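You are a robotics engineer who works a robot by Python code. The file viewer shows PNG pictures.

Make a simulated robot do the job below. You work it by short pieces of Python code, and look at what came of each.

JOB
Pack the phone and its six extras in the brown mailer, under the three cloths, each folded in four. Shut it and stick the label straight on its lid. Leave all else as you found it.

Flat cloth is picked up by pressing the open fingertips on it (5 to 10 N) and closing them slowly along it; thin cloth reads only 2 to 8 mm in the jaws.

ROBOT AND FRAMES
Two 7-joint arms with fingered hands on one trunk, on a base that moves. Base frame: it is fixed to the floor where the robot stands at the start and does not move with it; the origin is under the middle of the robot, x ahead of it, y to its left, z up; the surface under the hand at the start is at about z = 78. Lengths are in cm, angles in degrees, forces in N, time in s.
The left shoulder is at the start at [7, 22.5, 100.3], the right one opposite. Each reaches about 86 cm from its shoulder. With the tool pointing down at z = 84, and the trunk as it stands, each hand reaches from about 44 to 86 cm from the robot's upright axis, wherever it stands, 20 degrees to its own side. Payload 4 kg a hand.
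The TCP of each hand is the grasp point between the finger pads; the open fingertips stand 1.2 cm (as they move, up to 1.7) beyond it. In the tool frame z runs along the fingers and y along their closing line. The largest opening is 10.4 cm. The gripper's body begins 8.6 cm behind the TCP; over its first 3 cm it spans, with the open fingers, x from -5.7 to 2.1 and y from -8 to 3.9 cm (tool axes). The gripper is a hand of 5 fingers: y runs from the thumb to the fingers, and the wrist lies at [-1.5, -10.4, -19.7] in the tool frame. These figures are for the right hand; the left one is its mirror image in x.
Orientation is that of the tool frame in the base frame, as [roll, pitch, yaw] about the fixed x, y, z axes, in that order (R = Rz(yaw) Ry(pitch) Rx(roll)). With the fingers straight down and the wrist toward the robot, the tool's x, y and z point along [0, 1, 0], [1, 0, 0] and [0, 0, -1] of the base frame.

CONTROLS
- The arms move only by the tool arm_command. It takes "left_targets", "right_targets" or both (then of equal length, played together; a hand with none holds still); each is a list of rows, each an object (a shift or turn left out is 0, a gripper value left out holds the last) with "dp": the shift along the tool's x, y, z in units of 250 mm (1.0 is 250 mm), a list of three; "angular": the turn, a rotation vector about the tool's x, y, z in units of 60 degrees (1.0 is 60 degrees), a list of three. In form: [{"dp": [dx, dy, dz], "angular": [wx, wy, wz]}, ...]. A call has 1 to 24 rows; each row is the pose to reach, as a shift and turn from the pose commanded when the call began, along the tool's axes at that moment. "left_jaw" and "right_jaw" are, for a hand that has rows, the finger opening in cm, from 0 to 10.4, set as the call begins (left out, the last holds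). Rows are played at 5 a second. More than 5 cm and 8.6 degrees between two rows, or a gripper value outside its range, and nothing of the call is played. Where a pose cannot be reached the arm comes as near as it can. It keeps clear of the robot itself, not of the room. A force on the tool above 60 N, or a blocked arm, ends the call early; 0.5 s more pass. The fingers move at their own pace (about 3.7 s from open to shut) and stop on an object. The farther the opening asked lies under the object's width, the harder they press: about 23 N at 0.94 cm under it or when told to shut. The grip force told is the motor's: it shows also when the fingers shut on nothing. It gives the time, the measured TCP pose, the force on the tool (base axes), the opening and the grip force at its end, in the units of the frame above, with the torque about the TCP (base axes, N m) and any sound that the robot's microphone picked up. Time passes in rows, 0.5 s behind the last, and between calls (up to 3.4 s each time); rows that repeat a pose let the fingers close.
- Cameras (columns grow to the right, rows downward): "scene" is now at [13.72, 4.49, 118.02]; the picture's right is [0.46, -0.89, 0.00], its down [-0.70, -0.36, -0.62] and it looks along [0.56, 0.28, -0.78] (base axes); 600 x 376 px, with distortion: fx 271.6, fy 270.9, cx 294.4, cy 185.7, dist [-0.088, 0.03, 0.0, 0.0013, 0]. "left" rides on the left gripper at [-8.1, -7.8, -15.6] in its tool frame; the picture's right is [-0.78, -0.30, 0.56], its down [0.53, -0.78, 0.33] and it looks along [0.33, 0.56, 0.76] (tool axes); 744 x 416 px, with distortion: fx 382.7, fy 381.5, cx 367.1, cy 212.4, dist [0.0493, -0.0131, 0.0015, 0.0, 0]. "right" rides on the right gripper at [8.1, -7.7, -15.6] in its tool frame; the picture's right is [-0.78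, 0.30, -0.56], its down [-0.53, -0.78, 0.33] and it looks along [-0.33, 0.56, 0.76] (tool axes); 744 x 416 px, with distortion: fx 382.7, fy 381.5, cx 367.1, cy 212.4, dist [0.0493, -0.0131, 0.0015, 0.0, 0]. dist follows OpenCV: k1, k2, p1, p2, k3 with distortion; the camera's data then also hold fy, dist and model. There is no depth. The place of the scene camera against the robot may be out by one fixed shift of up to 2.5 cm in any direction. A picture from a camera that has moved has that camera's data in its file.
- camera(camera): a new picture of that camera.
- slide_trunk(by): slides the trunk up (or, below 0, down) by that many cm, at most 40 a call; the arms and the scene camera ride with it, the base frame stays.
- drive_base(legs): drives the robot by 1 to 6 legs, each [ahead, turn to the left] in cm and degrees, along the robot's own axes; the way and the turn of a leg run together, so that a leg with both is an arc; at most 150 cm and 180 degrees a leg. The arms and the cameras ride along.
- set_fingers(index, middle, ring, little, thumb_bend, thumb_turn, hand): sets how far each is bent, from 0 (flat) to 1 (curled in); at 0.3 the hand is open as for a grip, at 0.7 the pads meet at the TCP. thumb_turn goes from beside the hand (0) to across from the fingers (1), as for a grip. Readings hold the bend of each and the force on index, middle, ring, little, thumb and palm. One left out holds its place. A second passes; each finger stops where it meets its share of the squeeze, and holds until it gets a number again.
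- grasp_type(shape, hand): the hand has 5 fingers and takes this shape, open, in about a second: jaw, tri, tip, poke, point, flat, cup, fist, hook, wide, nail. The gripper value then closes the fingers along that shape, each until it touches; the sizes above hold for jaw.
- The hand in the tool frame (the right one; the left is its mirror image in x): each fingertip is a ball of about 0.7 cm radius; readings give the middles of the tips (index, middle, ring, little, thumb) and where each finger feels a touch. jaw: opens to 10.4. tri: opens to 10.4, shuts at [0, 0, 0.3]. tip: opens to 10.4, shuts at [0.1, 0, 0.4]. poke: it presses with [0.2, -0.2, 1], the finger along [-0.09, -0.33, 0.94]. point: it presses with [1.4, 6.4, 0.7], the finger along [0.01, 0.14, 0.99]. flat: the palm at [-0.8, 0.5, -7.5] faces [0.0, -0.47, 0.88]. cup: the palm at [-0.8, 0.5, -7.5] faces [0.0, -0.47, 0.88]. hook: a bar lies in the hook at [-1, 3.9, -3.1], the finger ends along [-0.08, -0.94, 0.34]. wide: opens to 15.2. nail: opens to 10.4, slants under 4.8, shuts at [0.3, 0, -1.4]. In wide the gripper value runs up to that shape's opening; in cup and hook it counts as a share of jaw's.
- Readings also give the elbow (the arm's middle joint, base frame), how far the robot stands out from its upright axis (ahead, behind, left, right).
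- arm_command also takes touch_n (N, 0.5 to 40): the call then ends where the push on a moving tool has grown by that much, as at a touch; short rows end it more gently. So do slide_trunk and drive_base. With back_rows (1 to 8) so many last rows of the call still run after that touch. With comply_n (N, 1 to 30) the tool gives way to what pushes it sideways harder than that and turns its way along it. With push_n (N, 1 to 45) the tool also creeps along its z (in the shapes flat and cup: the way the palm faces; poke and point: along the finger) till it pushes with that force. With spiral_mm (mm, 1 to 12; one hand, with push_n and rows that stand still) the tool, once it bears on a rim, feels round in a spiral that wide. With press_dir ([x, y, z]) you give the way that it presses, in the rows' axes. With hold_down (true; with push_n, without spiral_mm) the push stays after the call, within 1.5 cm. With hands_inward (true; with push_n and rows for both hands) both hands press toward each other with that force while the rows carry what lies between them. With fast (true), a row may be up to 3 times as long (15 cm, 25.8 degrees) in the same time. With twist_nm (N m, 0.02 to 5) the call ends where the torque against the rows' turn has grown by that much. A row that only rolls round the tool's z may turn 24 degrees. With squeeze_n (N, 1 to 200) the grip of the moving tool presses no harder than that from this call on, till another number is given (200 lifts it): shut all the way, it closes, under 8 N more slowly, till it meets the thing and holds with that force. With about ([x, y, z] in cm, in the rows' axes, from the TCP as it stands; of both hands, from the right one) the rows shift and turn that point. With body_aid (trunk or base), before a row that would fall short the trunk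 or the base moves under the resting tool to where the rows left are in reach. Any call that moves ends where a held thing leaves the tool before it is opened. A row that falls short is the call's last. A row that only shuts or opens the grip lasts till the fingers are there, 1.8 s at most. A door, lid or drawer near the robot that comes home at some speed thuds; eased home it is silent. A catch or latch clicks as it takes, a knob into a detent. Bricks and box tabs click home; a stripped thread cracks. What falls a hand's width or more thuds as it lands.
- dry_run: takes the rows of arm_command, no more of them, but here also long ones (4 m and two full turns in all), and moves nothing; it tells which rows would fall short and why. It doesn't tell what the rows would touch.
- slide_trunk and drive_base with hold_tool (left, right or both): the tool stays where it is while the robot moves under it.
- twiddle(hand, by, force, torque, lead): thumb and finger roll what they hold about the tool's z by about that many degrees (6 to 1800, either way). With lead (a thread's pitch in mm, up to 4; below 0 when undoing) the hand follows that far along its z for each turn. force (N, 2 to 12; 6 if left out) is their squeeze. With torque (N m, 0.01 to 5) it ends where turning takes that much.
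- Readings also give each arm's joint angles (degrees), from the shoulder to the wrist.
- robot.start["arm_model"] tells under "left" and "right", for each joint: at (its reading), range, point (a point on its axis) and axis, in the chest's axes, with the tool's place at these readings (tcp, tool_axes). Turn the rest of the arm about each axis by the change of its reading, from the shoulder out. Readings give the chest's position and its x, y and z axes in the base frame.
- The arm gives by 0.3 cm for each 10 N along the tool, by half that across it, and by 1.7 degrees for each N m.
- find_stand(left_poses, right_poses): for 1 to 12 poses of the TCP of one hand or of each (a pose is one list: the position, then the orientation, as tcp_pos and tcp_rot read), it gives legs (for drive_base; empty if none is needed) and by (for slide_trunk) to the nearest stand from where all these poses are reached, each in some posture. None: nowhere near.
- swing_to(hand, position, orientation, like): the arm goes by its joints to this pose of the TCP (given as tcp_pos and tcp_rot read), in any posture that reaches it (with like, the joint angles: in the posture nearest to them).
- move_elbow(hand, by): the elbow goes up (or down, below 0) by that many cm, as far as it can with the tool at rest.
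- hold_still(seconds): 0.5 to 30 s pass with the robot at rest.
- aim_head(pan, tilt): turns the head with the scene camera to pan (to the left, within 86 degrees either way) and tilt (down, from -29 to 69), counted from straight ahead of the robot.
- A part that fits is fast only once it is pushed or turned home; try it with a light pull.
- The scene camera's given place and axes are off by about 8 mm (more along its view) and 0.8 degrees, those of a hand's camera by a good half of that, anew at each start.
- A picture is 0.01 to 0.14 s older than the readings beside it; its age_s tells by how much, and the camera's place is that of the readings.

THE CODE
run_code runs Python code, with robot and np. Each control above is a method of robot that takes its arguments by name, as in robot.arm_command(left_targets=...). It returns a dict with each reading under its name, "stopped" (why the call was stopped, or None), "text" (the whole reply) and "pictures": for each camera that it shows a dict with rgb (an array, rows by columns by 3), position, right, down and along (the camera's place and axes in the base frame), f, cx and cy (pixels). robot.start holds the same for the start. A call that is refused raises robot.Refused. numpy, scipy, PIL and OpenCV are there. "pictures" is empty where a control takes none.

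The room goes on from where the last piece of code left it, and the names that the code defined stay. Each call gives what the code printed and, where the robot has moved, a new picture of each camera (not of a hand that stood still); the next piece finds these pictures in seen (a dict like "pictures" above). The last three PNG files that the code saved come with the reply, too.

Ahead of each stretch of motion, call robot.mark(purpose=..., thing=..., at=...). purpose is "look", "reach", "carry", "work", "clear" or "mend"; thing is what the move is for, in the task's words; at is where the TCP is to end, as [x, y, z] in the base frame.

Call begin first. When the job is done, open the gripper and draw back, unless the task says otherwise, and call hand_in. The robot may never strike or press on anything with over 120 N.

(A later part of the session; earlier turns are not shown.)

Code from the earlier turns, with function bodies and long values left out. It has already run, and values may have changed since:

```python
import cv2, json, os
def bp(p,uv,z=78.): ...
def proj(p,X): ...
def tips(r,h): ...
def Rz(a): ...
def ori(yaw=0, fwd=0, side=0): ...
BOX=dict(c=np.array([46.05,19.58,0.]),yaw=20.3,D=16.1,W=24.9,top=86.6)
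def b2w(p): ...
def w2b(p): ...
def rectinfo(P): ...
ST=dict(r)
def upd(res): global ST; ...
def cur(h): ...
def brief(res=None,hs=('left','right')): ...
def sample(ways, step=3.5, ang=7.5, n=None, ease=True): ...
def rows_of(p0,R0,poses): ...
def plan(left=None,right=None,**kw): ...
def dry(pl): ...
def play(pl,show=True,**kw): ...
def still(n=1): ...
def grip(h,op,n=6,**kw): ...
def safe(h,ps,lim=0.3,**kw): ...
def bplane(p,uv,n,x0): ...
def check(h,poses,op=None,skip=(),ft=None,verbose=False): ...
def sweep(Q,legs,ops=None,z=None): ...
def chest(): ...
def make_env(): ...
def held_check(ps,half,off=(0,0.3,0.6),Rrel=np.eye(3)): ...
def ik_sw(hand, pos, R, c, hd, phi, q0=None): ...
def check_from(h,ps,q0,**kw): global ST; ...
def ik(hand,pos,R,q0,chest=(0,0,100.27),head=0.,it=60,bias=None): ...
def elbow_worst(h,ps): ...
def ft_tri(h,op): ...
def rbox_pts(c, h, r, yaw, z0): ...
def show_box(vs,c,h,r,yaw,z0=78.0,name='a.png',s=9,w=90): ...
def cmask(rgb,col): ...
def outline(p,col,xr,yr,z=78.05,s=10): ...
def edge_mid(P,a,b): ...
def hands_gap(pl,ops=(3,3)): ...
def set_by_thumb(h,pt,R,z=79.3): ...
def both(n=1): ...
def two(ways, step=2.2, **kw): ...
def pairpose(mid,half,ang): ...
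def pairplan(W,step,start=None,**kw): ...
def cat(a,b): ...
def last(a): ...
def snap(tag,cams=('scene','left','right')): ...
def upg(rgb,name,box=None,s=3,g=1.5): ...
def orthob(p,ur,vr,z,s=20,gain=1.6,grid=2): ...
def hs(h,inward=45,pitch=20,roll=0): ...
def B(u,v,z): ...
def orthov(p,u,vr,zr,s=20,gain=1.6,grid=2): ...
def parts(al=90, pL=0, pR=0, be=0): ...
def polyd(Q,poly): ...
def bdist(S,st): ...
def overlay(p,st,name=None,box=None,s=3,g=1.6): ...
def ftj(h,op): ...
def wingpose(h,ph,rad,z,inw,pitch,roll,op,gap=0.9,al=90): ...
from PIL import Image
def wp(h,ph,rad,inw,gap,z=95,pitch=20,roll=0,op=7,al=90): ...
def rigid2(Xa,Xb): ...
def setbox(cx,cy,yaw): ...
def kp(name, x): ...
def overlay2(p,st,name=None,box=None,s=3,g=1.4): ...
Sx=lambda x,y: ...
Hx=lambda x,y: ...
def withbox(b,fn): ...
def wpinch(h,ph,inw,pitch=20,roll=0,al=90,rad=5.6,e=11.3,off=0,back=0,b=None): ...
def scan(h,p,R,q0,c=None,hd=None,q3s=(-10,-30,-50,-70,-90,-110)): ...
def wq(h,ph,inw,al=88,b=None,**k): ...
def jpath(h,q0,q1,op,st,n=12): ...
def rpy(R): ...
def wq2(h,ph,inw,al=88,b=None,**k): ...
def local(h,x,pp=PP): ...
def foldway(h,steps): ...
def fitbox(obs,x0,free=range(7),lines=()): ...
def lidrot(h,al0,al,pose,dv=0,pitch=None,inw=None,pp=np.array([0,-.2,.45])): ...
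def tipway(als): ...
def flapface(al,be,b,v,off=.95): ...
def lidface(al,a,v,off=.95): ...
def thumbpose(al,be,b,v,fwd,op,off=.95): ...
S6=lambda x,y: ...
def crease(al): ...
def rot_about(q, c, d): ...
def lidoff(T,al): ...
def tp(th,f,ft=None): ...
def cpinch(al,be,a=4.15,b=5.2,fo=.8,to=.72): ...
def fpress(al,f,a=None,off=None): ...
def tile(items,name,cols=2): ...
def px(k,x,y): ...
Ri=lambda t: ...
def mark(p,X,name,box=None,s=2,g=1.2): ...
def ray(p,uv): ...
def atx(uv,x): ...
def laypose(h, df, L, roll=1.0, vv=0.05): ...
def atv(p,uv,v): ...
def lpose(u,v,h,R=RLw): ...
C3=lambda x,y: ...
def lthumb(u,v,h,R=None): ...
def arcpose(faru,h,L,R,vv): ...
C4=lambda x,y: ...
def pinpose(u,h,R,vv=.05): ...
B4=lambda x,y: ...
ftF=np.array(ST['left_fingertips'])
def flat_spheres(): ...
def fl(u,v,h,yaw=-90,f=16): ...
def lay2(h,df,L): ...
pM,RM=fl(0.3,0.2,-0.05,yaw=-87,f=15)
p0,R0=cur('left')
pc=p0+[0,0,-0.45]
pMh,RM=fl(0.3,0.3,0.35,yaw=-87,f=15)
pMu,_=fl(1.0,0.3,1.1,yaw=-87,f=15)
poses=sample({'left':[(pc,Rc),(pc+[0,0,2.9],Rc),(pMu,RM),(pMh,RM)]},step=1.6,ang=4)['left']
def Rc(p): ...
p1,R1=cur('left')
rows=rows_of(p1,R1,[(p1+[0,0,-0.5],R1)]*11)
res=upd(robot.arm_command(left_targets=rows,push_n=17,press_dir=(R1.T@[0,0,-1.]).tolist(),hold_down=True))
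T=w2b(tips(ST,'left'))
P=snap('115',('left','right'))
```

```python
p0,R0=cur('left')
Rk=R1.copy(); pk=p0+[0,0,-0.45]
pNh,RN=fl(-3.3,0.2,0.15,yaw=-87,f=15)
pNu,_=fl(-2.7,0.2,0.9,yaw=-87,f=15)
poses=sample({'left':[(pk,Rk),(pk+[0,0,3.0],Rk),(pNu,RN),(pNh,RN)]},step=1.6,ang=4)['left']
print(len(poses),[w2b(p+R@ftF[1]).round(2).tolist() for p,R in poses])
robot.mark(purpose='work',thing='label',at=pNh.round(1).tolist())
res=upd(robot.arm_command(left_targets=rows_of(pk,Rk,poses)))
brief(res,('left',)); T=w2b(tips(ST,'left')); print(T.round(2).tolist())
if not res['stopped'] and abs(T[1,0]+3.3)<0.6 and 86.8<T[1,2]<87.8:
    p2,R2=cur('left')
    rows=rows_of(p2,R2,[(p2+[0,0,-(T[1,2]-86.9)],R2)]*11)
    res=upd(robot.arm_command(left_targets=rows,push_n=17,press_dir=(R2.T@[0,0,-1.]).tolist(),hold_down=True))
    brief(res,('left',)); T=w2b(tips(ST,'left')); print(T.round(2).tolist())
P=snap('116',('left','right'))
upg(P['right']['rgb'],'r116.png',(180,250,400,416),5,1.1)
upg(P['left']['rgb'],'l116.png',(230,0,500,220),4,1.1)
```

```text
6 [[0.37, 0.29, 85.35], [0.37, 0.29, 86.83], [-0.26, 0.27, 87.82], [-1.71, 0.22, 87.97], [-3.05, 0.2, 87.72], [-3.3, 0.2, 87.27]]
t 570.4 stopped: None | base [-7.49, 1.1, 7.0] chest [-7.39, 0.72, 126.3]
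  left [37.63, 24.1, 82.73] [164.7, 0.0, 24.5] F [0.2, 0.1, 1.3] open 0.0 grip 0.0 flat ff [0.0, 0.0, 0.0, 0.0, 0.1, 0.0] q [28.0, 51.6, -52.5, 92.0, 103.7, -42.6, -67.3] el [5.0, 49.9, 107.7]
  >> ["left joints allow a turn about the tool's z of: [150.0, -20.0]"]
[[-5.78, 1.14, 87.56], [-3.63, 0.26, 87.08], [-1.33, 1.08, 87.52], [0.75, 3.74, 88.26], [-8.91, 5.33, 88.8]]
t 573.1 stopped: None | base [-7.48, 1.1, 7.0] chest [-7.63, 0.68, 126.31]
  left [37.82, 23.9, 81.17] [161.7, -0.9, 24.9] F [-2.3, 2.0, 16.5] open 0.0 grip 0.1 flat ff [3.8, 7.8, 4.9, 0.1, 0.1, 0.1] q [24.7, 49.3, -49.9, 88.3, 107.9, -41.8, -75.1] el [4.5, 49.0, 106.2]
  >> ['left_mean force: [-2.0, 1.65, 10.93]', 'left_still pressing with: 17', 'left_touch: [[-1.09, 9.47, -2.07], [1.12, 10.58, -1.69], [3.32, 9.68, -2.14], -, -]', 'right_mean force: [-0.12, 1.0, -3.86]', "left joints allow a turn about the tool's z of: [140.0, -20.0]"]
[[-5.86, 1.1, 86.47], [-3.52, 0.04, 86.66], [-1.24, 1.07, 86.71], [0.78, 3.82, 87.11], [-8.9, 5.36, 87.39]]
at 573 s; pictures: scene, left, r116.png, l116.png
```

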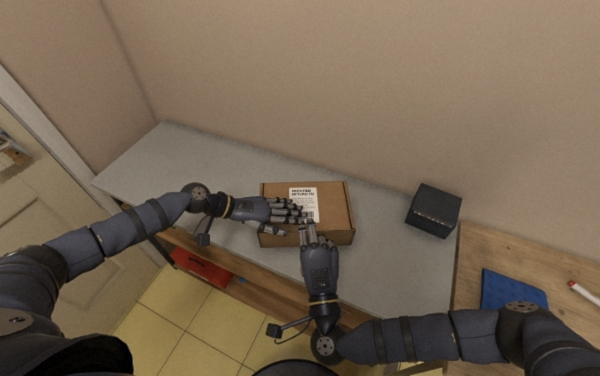

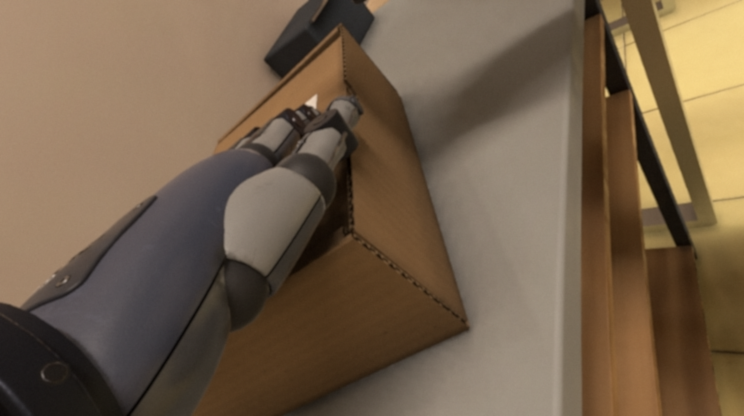

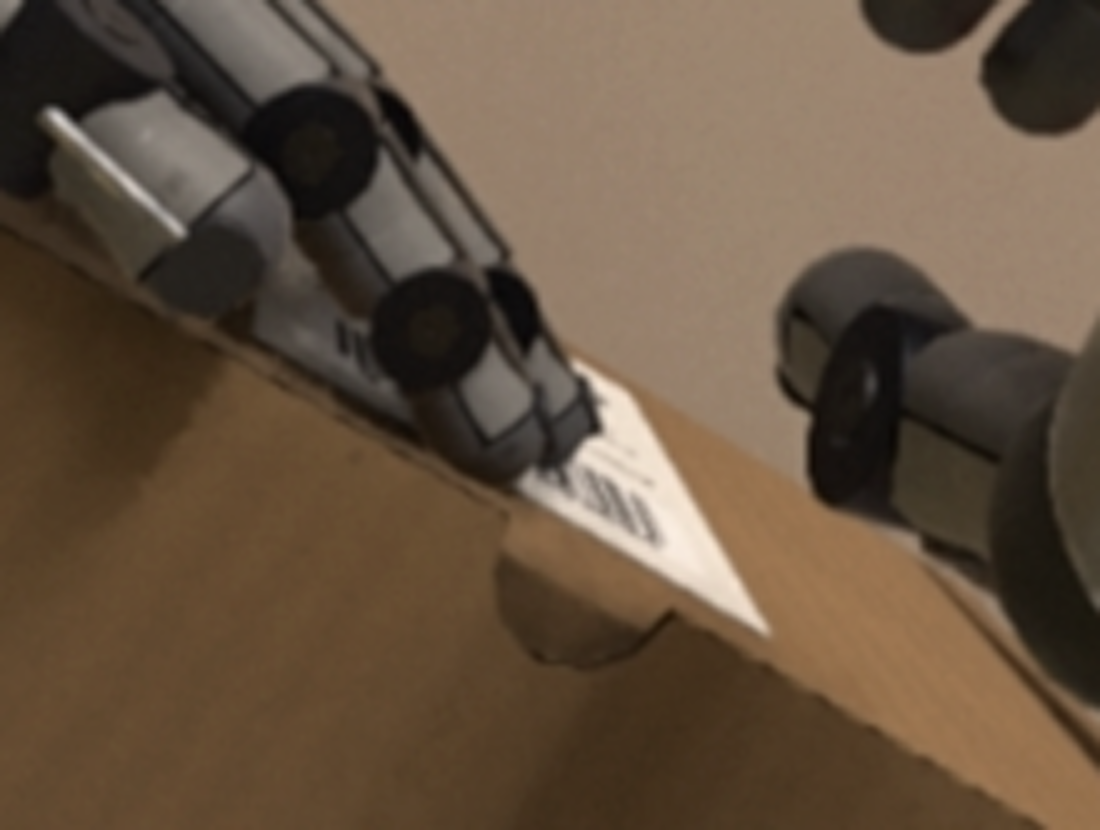

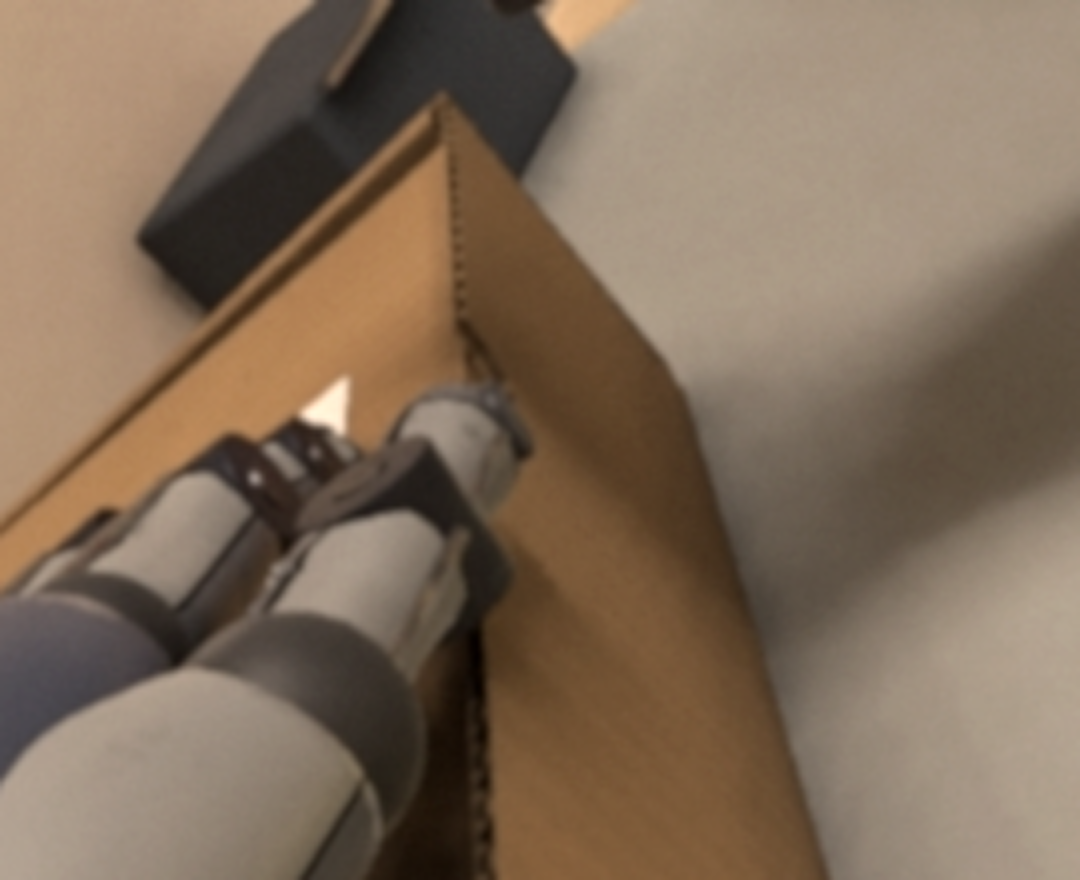

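```python
p0,R0=cur('left')
Rk=R2.copy(); pk=p0+[0,0,-0.45]
pE,RE=fl(-4.5,14,10,yaw=-80,f=10)
pU,RU=fl(-3.6,4,5,yaw=-85,f=13)
poses=sample({'left':[(pk,Rk),(pk+[0,0,4.0],Rk),(pU,RU),(pE,RE)]},step=2.8,ang=5)['left']
print(len(poses),[w2b(p+R@ftF[1]).round(1).tolist() for p,R in poses])
d=robot.dry_run(left_targets=rows_of(pk,Rk,poses)); print(d['text'][:300])
if 'every row is in reach' in d['text']:
    robot.mark(purpose='clear',thing='label',at=pE.round(1).tolist())
    res=upd(robot.arm_command(left_targets=rows_of(pk,Rk,poses)))
    brief(res,('left',)); T=w2b(tips(ST,'left')); print(T.round(2).tolist())
    P=snap('117')
    upg(P['right']['rgb'],'r117.png',(180,250,400,416),5,1.0)
    upg(P['left']['rgb'],'l117.png',None,2,1.0)
    Image.fromarray(orthob(P['scene'],(-12,12),(-16,16),86.25,30,1.2)).save('o117.png')
```

```text
9 [[-3.4, 0.3, 85.9], [-3.4, 0.3, 88.6], [-3.5, 1.7, 90.6], [-3.6, 3.8, 92.0], [-3.7, 6.0, 93.4], [-3.9, 8.2, 94.8], [-4.2, 10.6, 95.9], [-4.4, 13.1, 96.8], [-4.5, 14.0, 97.1]]
every row is in reach
left fingertips at the last pose, as now bent (base frame): [[34.2, 27.6, 97.7], [36.6, 27.8, 97.6], [38.1, 29.8, 97.7], [38.7, 33.1, 98.4], [29.5, 29.9, 99.2]]
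t 575.3 stopped: None | base [-7.49, 1.1, 7.0] chest [-7.42, 0.71, 126.3]
  left [30.35, 36.02, 93.59] [170.0, -0.1, 31.8] F [-0.1, -2.7, -0.5] open 9.6 grip 0.1 flat ff [0.1, 0.0, 0.1, 0.0, 0.0, 0.0] q [19.2, 82.5, -42.0, 110.4, 118.8, -40.5, -64.7] el [-3.8, 56.6, 121.5]
  >> ["left joints allow a turn about the tool's z of: [150.0, -20.0]"]
[[-7.02, 14.42, 97.66], [-4.51, 13.8, 97.33], [-2.7, 15.03, 97.7], [-0.82, 17.82, 98.52], [-10.6, 18.1, 99.23]]
at 575 s; pictures: scene, left, r117.png, l117.png, o117.png
```

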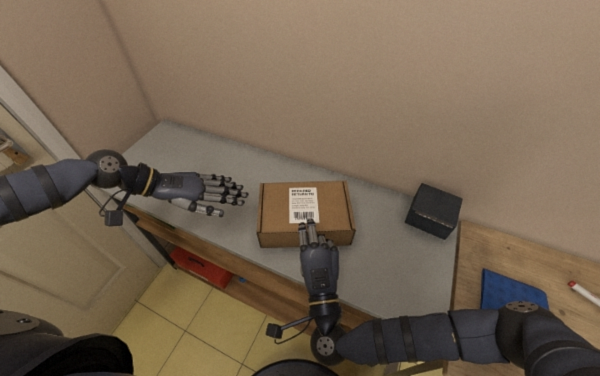

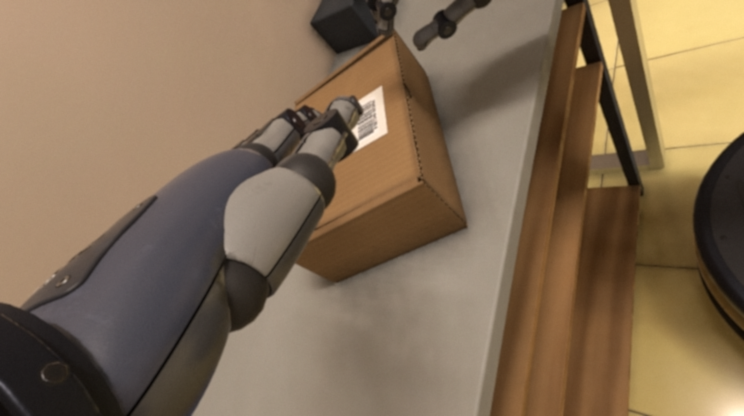

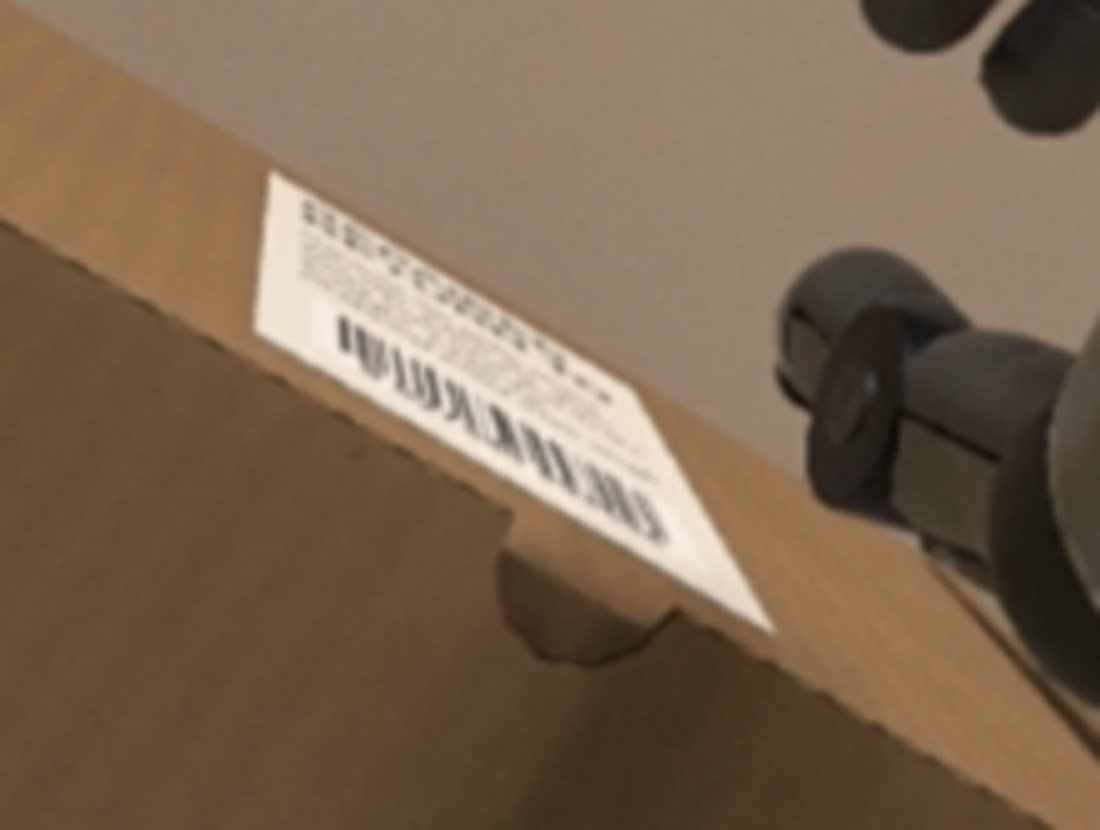

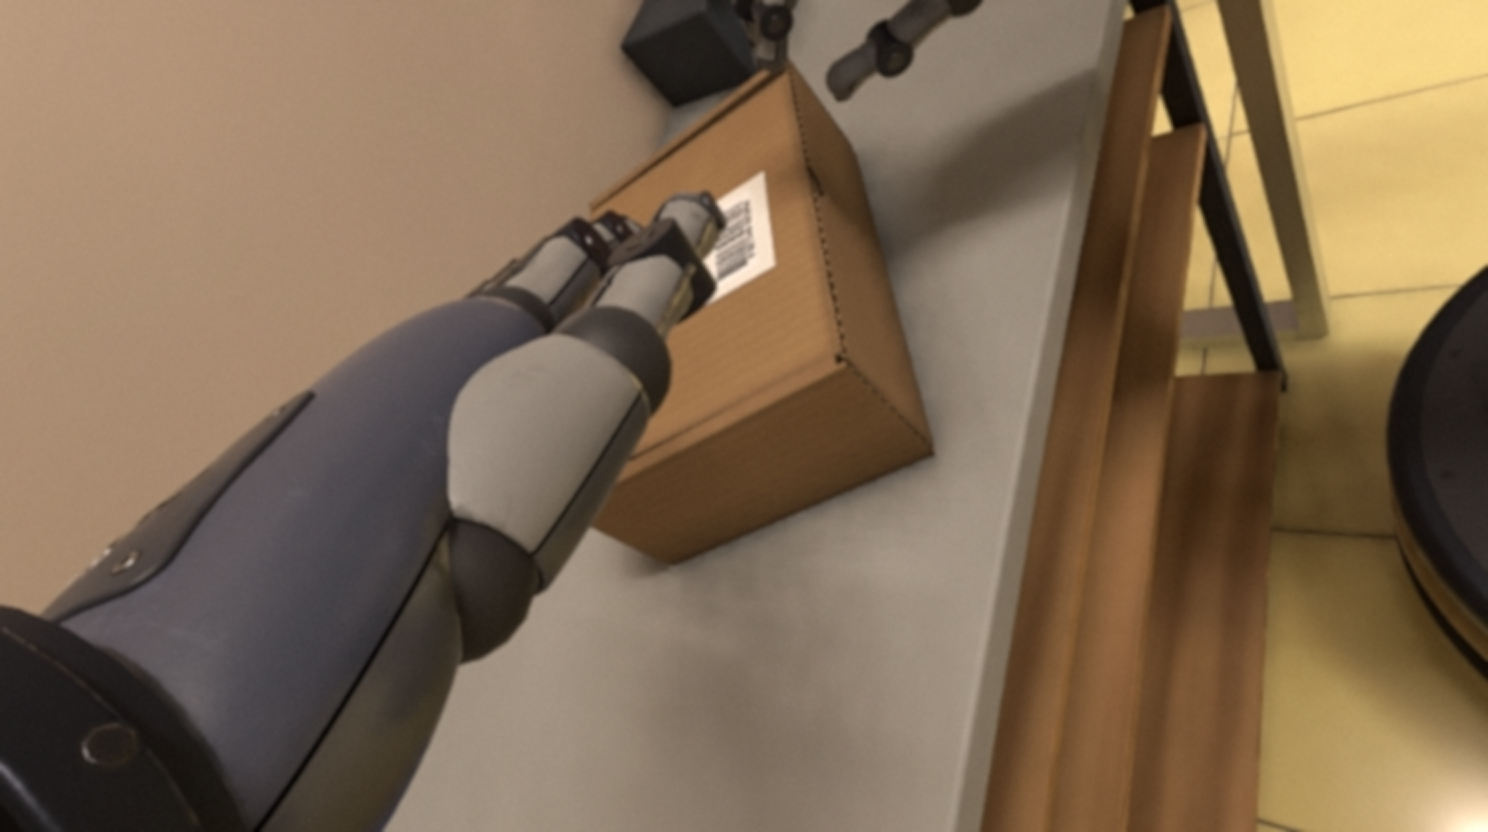

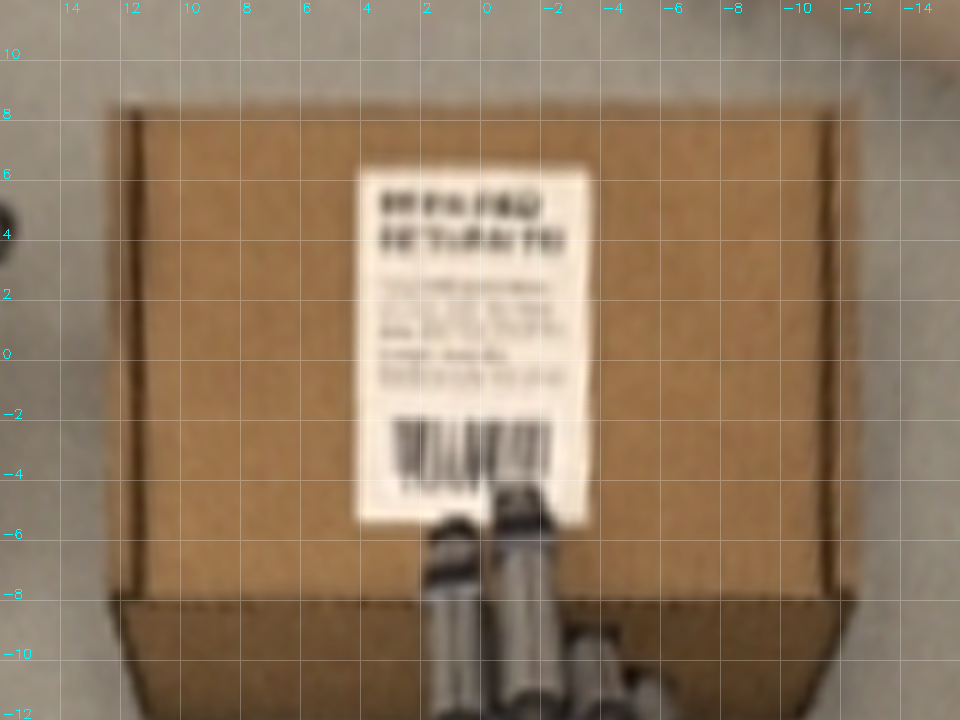

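```python
pl_,Rl_=cur('left'); pr_,Rr_=cur('right')
for dl,dr,yl,yr in (([0,9,4],[0,-20,8],15,-15),([2,9,4],[2,-20,8],15,-10)):
    pl=plan(left=[(pl_+dl,Rz(yl)@Rl_)],right=[(pr_+np.array(dr)*[0,.3,.6],Rz(yr*.3)@Rr_),(pr_+dr,Rz(yr)@Rr_)],step=3.0,ang=5)
    d=dry(pl); print(len(pl['left']))
    if 'every row is in reach' in d['text']: break
```

```text
dry: every row is in reach
left fingertips at the last pose, as now bent (base frame): [[36.1, 38.0, 101.7], [38.5, 38.9, 101.3], [39.3, 41.0, 101.6], [39.1, 44.3, 102.4], [31.1, 38.9, 103.2]]
right fingertips at the last pose, as now bent (base frame): [[36.0, -6.5, 101.3], [36.4, -8.2, 101.3], [29.3, -11.0, 101.6], [29.0, -12.2, 101.6], [34.5, -7.5, 98.1]]
9
at 575 s; pictures: scene
```

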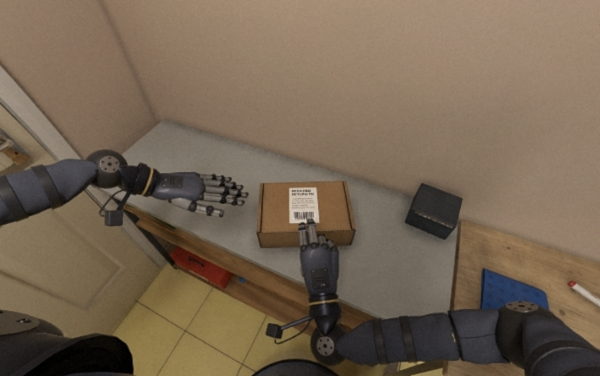

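```python
a=check('left',pl['left'],op=9); b=check('right',pl['right'],op=9)
print(bp(P['scene'],[[161,121],[92,181]],78.))
if min(a[0],a[1],b[0],b[1])>1.0:
    robot.mark(purpose='clear',thing='mailer',at=pl['right'][-1][0].round(1).tolist())
    res=play(pl,right_jaw=9.0)
    P=snap('118')
    upg(P['scene']['rgb'],'s118.png',None,2,1.3)
    Image.fromarray(orthob(P['scene'],(-12,12),(-16,16),86.25,30,1.2)).save('o118.png')
```

```text
left 9 rows; hand (9.43, 'sideL', 23, 0) arm (24.5, 'front', 16, 0) ikerr 0.01 q [ 17.  96. -43. 107. 140. -34. -73.] elbow [ -6.  57. 129.]
right 9 rows; hand (5.26, 'front', 55, 0) arm (12.47, 'table', 16, 0) ikerr 0.02 q [  44.   46. -114.  128.  -75.  -99.  102.] elbow [ 21. -41. 108.]
[[72.42 89.9  78.  ]
 [36.07 91.79 78.  ]]
t 578.2 stopped: None | base [-7.49, 1.1, 7.0] chest [-7.4, 0.72, 126.26]
  left [30.4, 45.02, 97.56] [169.9, 0.0, 46.9] F [-0.3, -1.8, -0.1] open 9.6 grip 0.0 flat ff [0.1, 0.1, 0.0, 0.0, 0.0, 0.1] q [17.5, 96.5, -43.2, 106.5, 140.0, -34.0, -72.7] el [-6.4, 56.7, 128.9]
  right [34.81, -7.45, 99.11] [113.9, 2.7, 100.9] F [0.8, 0.2, -3.4] open 9.07 grip 0.1 tri ff [0.1, 0.1, 0.0, 0.1, 0.1, 0.1] q [41.8, 47.0, -111.9, 128.2, -75.9, -97.4, 102.1] el [20.2, -41.6, 108.0]
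  >> ["left joints allow a turn about the tool's z of: [150.0, -70.0]", "right joints allow a turn about the tool's z of: [160.0, -100.0]"]
at 578 s; pictures: scene, right, left, s118.png, o118.png
```

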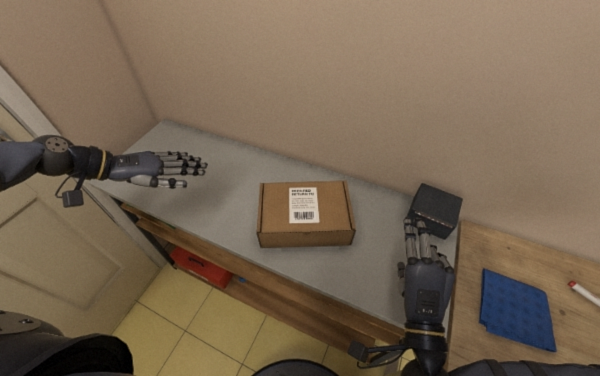

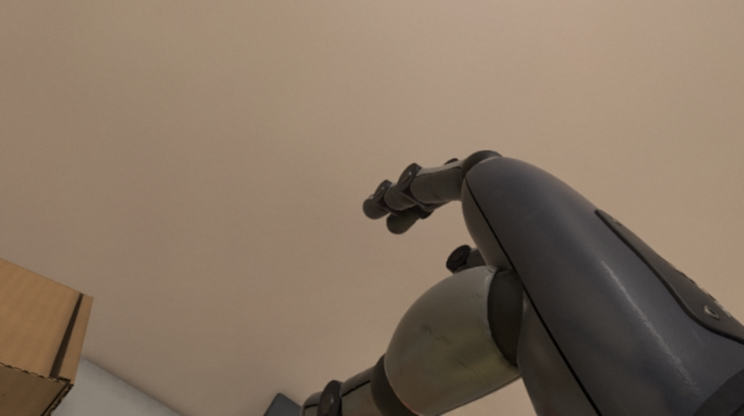

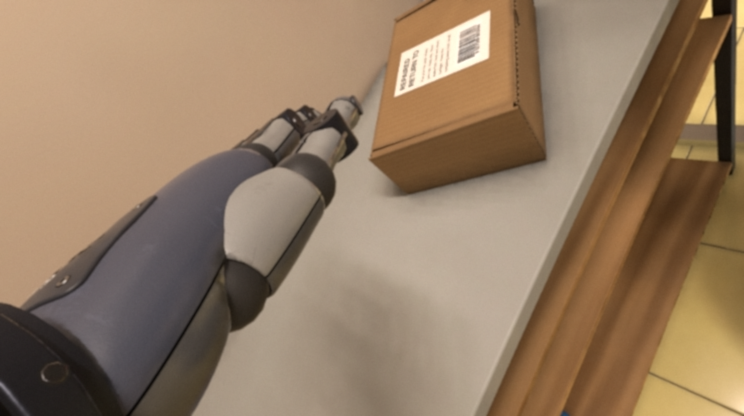

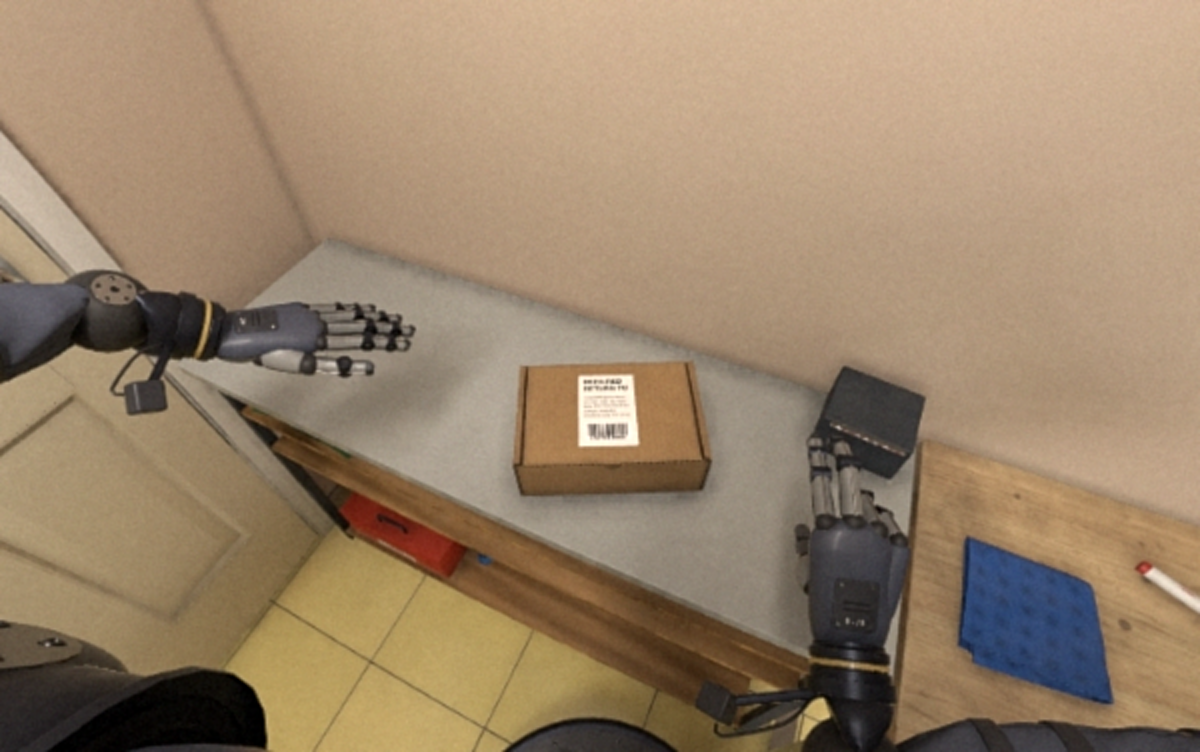

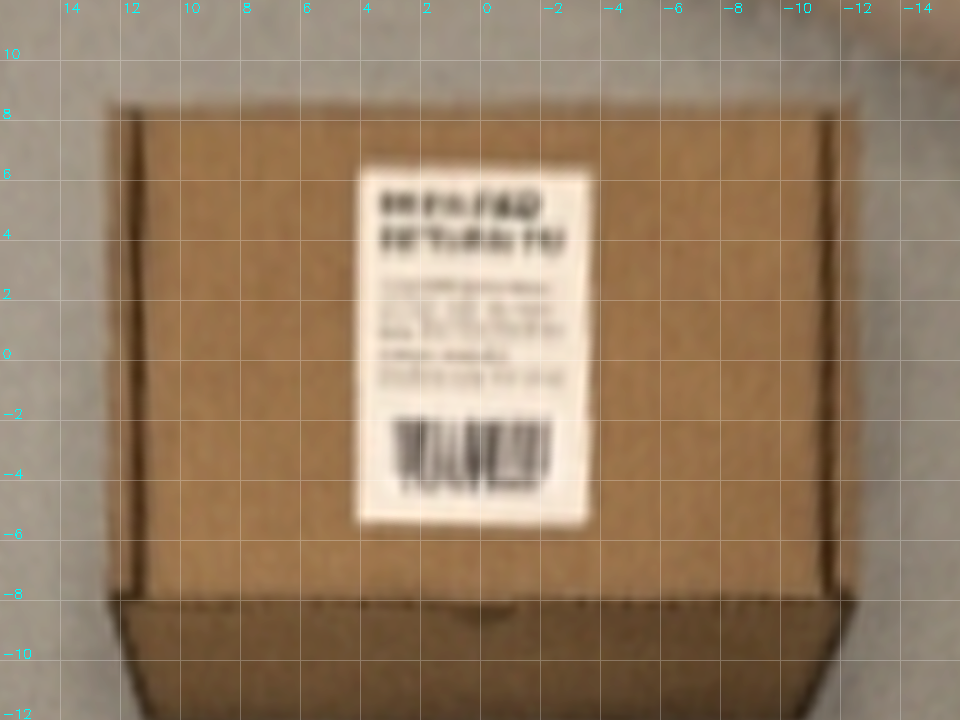

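```python
s=30
p=P['scene']
us=12-(np.arange(24*s)+.5)/s; vs=16-(np.arange(32*s)+.5)/s
UU,VV=np.meshgrid(us,vs,indexing='ij')
uv=proj(p,b2w(np.c_[UU.ravel(),VV.ravel(),np.full(UU.size,86.25)])).astype(np.float32).reshape(len(us),len(vs),2)
im=cv2.remap(p['rgb'],uv[...,0],uv[...,1],cv2.INTER_CUBIC).astype(float)
bl=cv2.GaussianBlur(im[...,2],(0,0),2); rb=cv2.GaussianBlur(im[...,0]-im[...,2],(0,0),2)
def edge_v(ch,ur,vr):
    I=np.where((us>ur[0])&(us<ur[1]))[0];J=np.where((vs>vr[0])&(vs<vr[1]))[0]
    g=np.abs(np.gradient(ch[np.ix_(I,J)],axis=1))**3; e=(g*vs[J]).sum(1)/g.sum(1)
    k=np.polyfit(us[I],e,1); return round(float(np.degrees(np.arctan(k[0]))),2),round(float(e.mean()),2)
print('label L',edge_v(bl,(-4.8,5.8),(3.5,4.8)),'label R',edge_v(bl,(-4.8,5.8),(-4.4,-3.0)))
print('box L',edge_v(bl,(-7,7.5),(11.9,13.4)),'box R',edge_v(bl,(-7,7.5),(-13.4,-11.9)))
upg(robot.start['pictures']['scene']['rgb'],'start.png',None,2,1.3)
upg(P['left']['rgb'],'l118.png',(350,0,570,200),5,1.0)
```

```text
label L (-0.27, 4.1) label R (-0.34, -3.66)
box L (0.05, 12.44) box R (-0.44, -12.43)
at 578 s; pictures: start.png, l118.png
```

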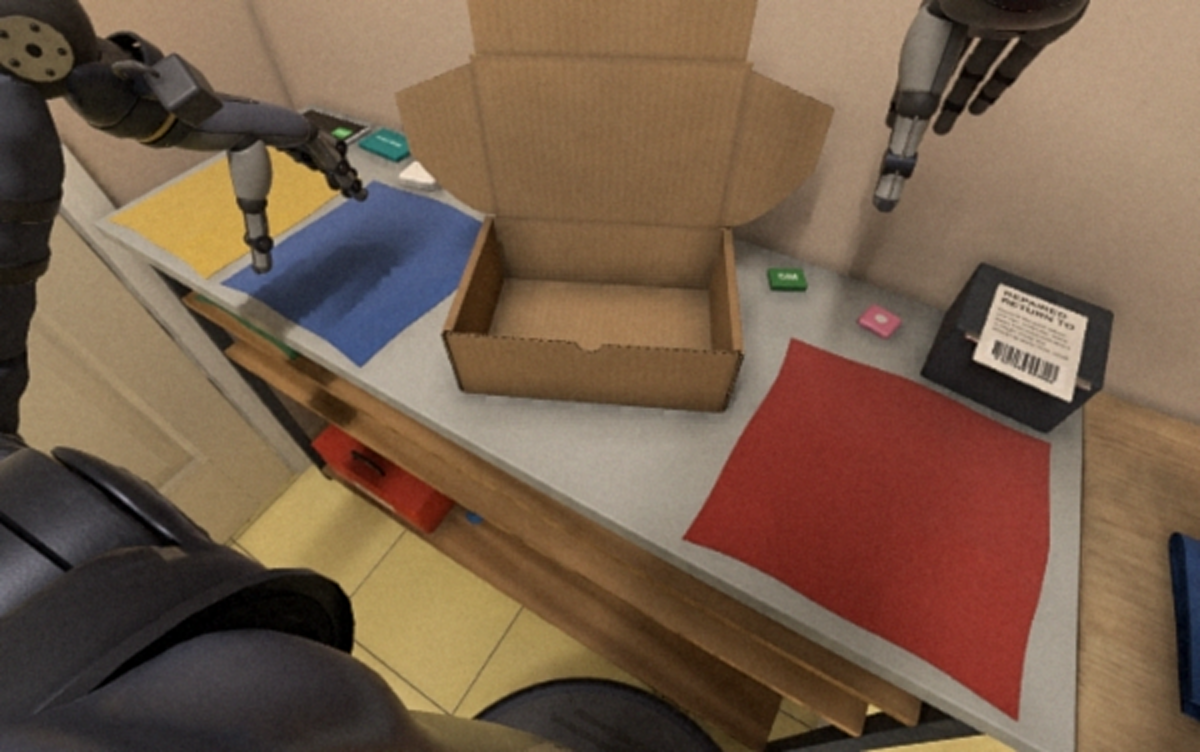

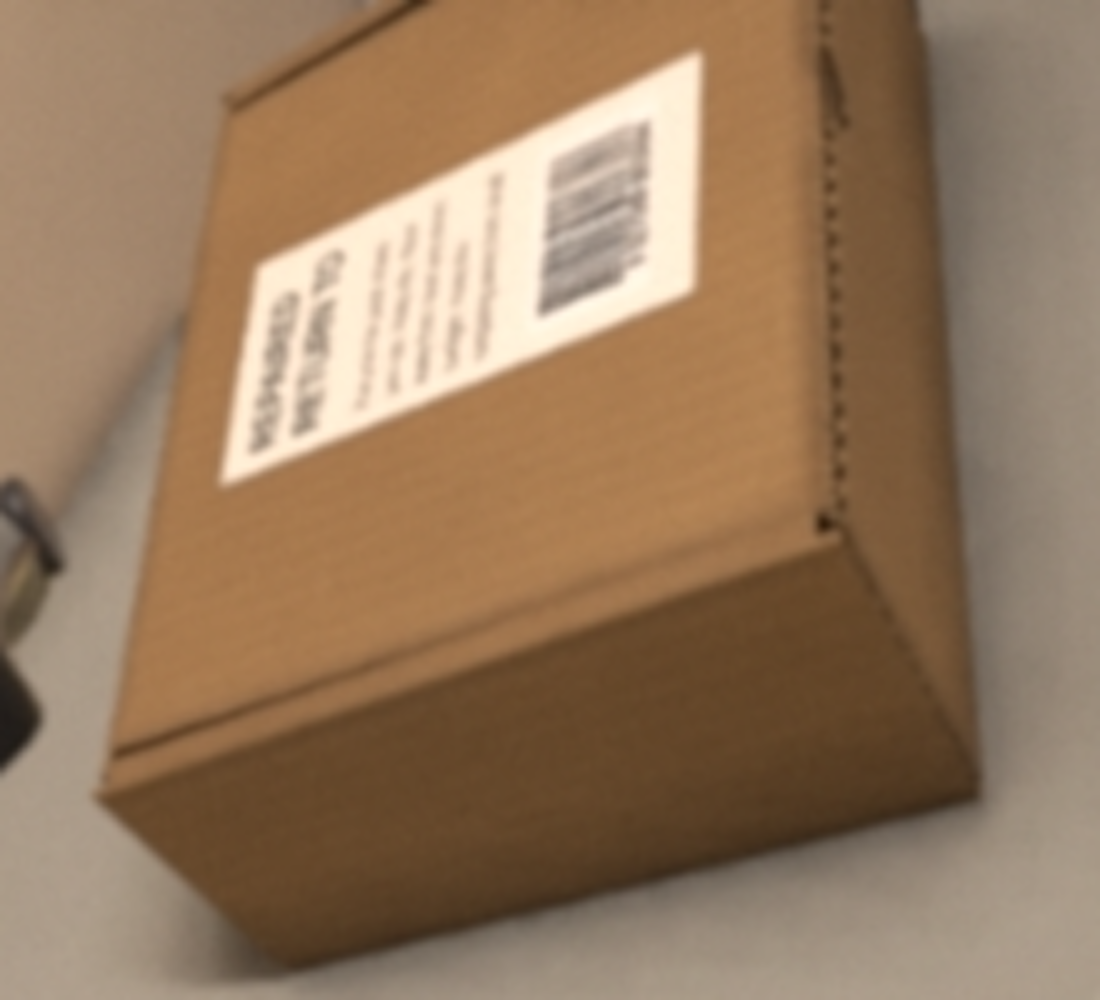

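Request:
hand_in()

```text
Handed in.
```

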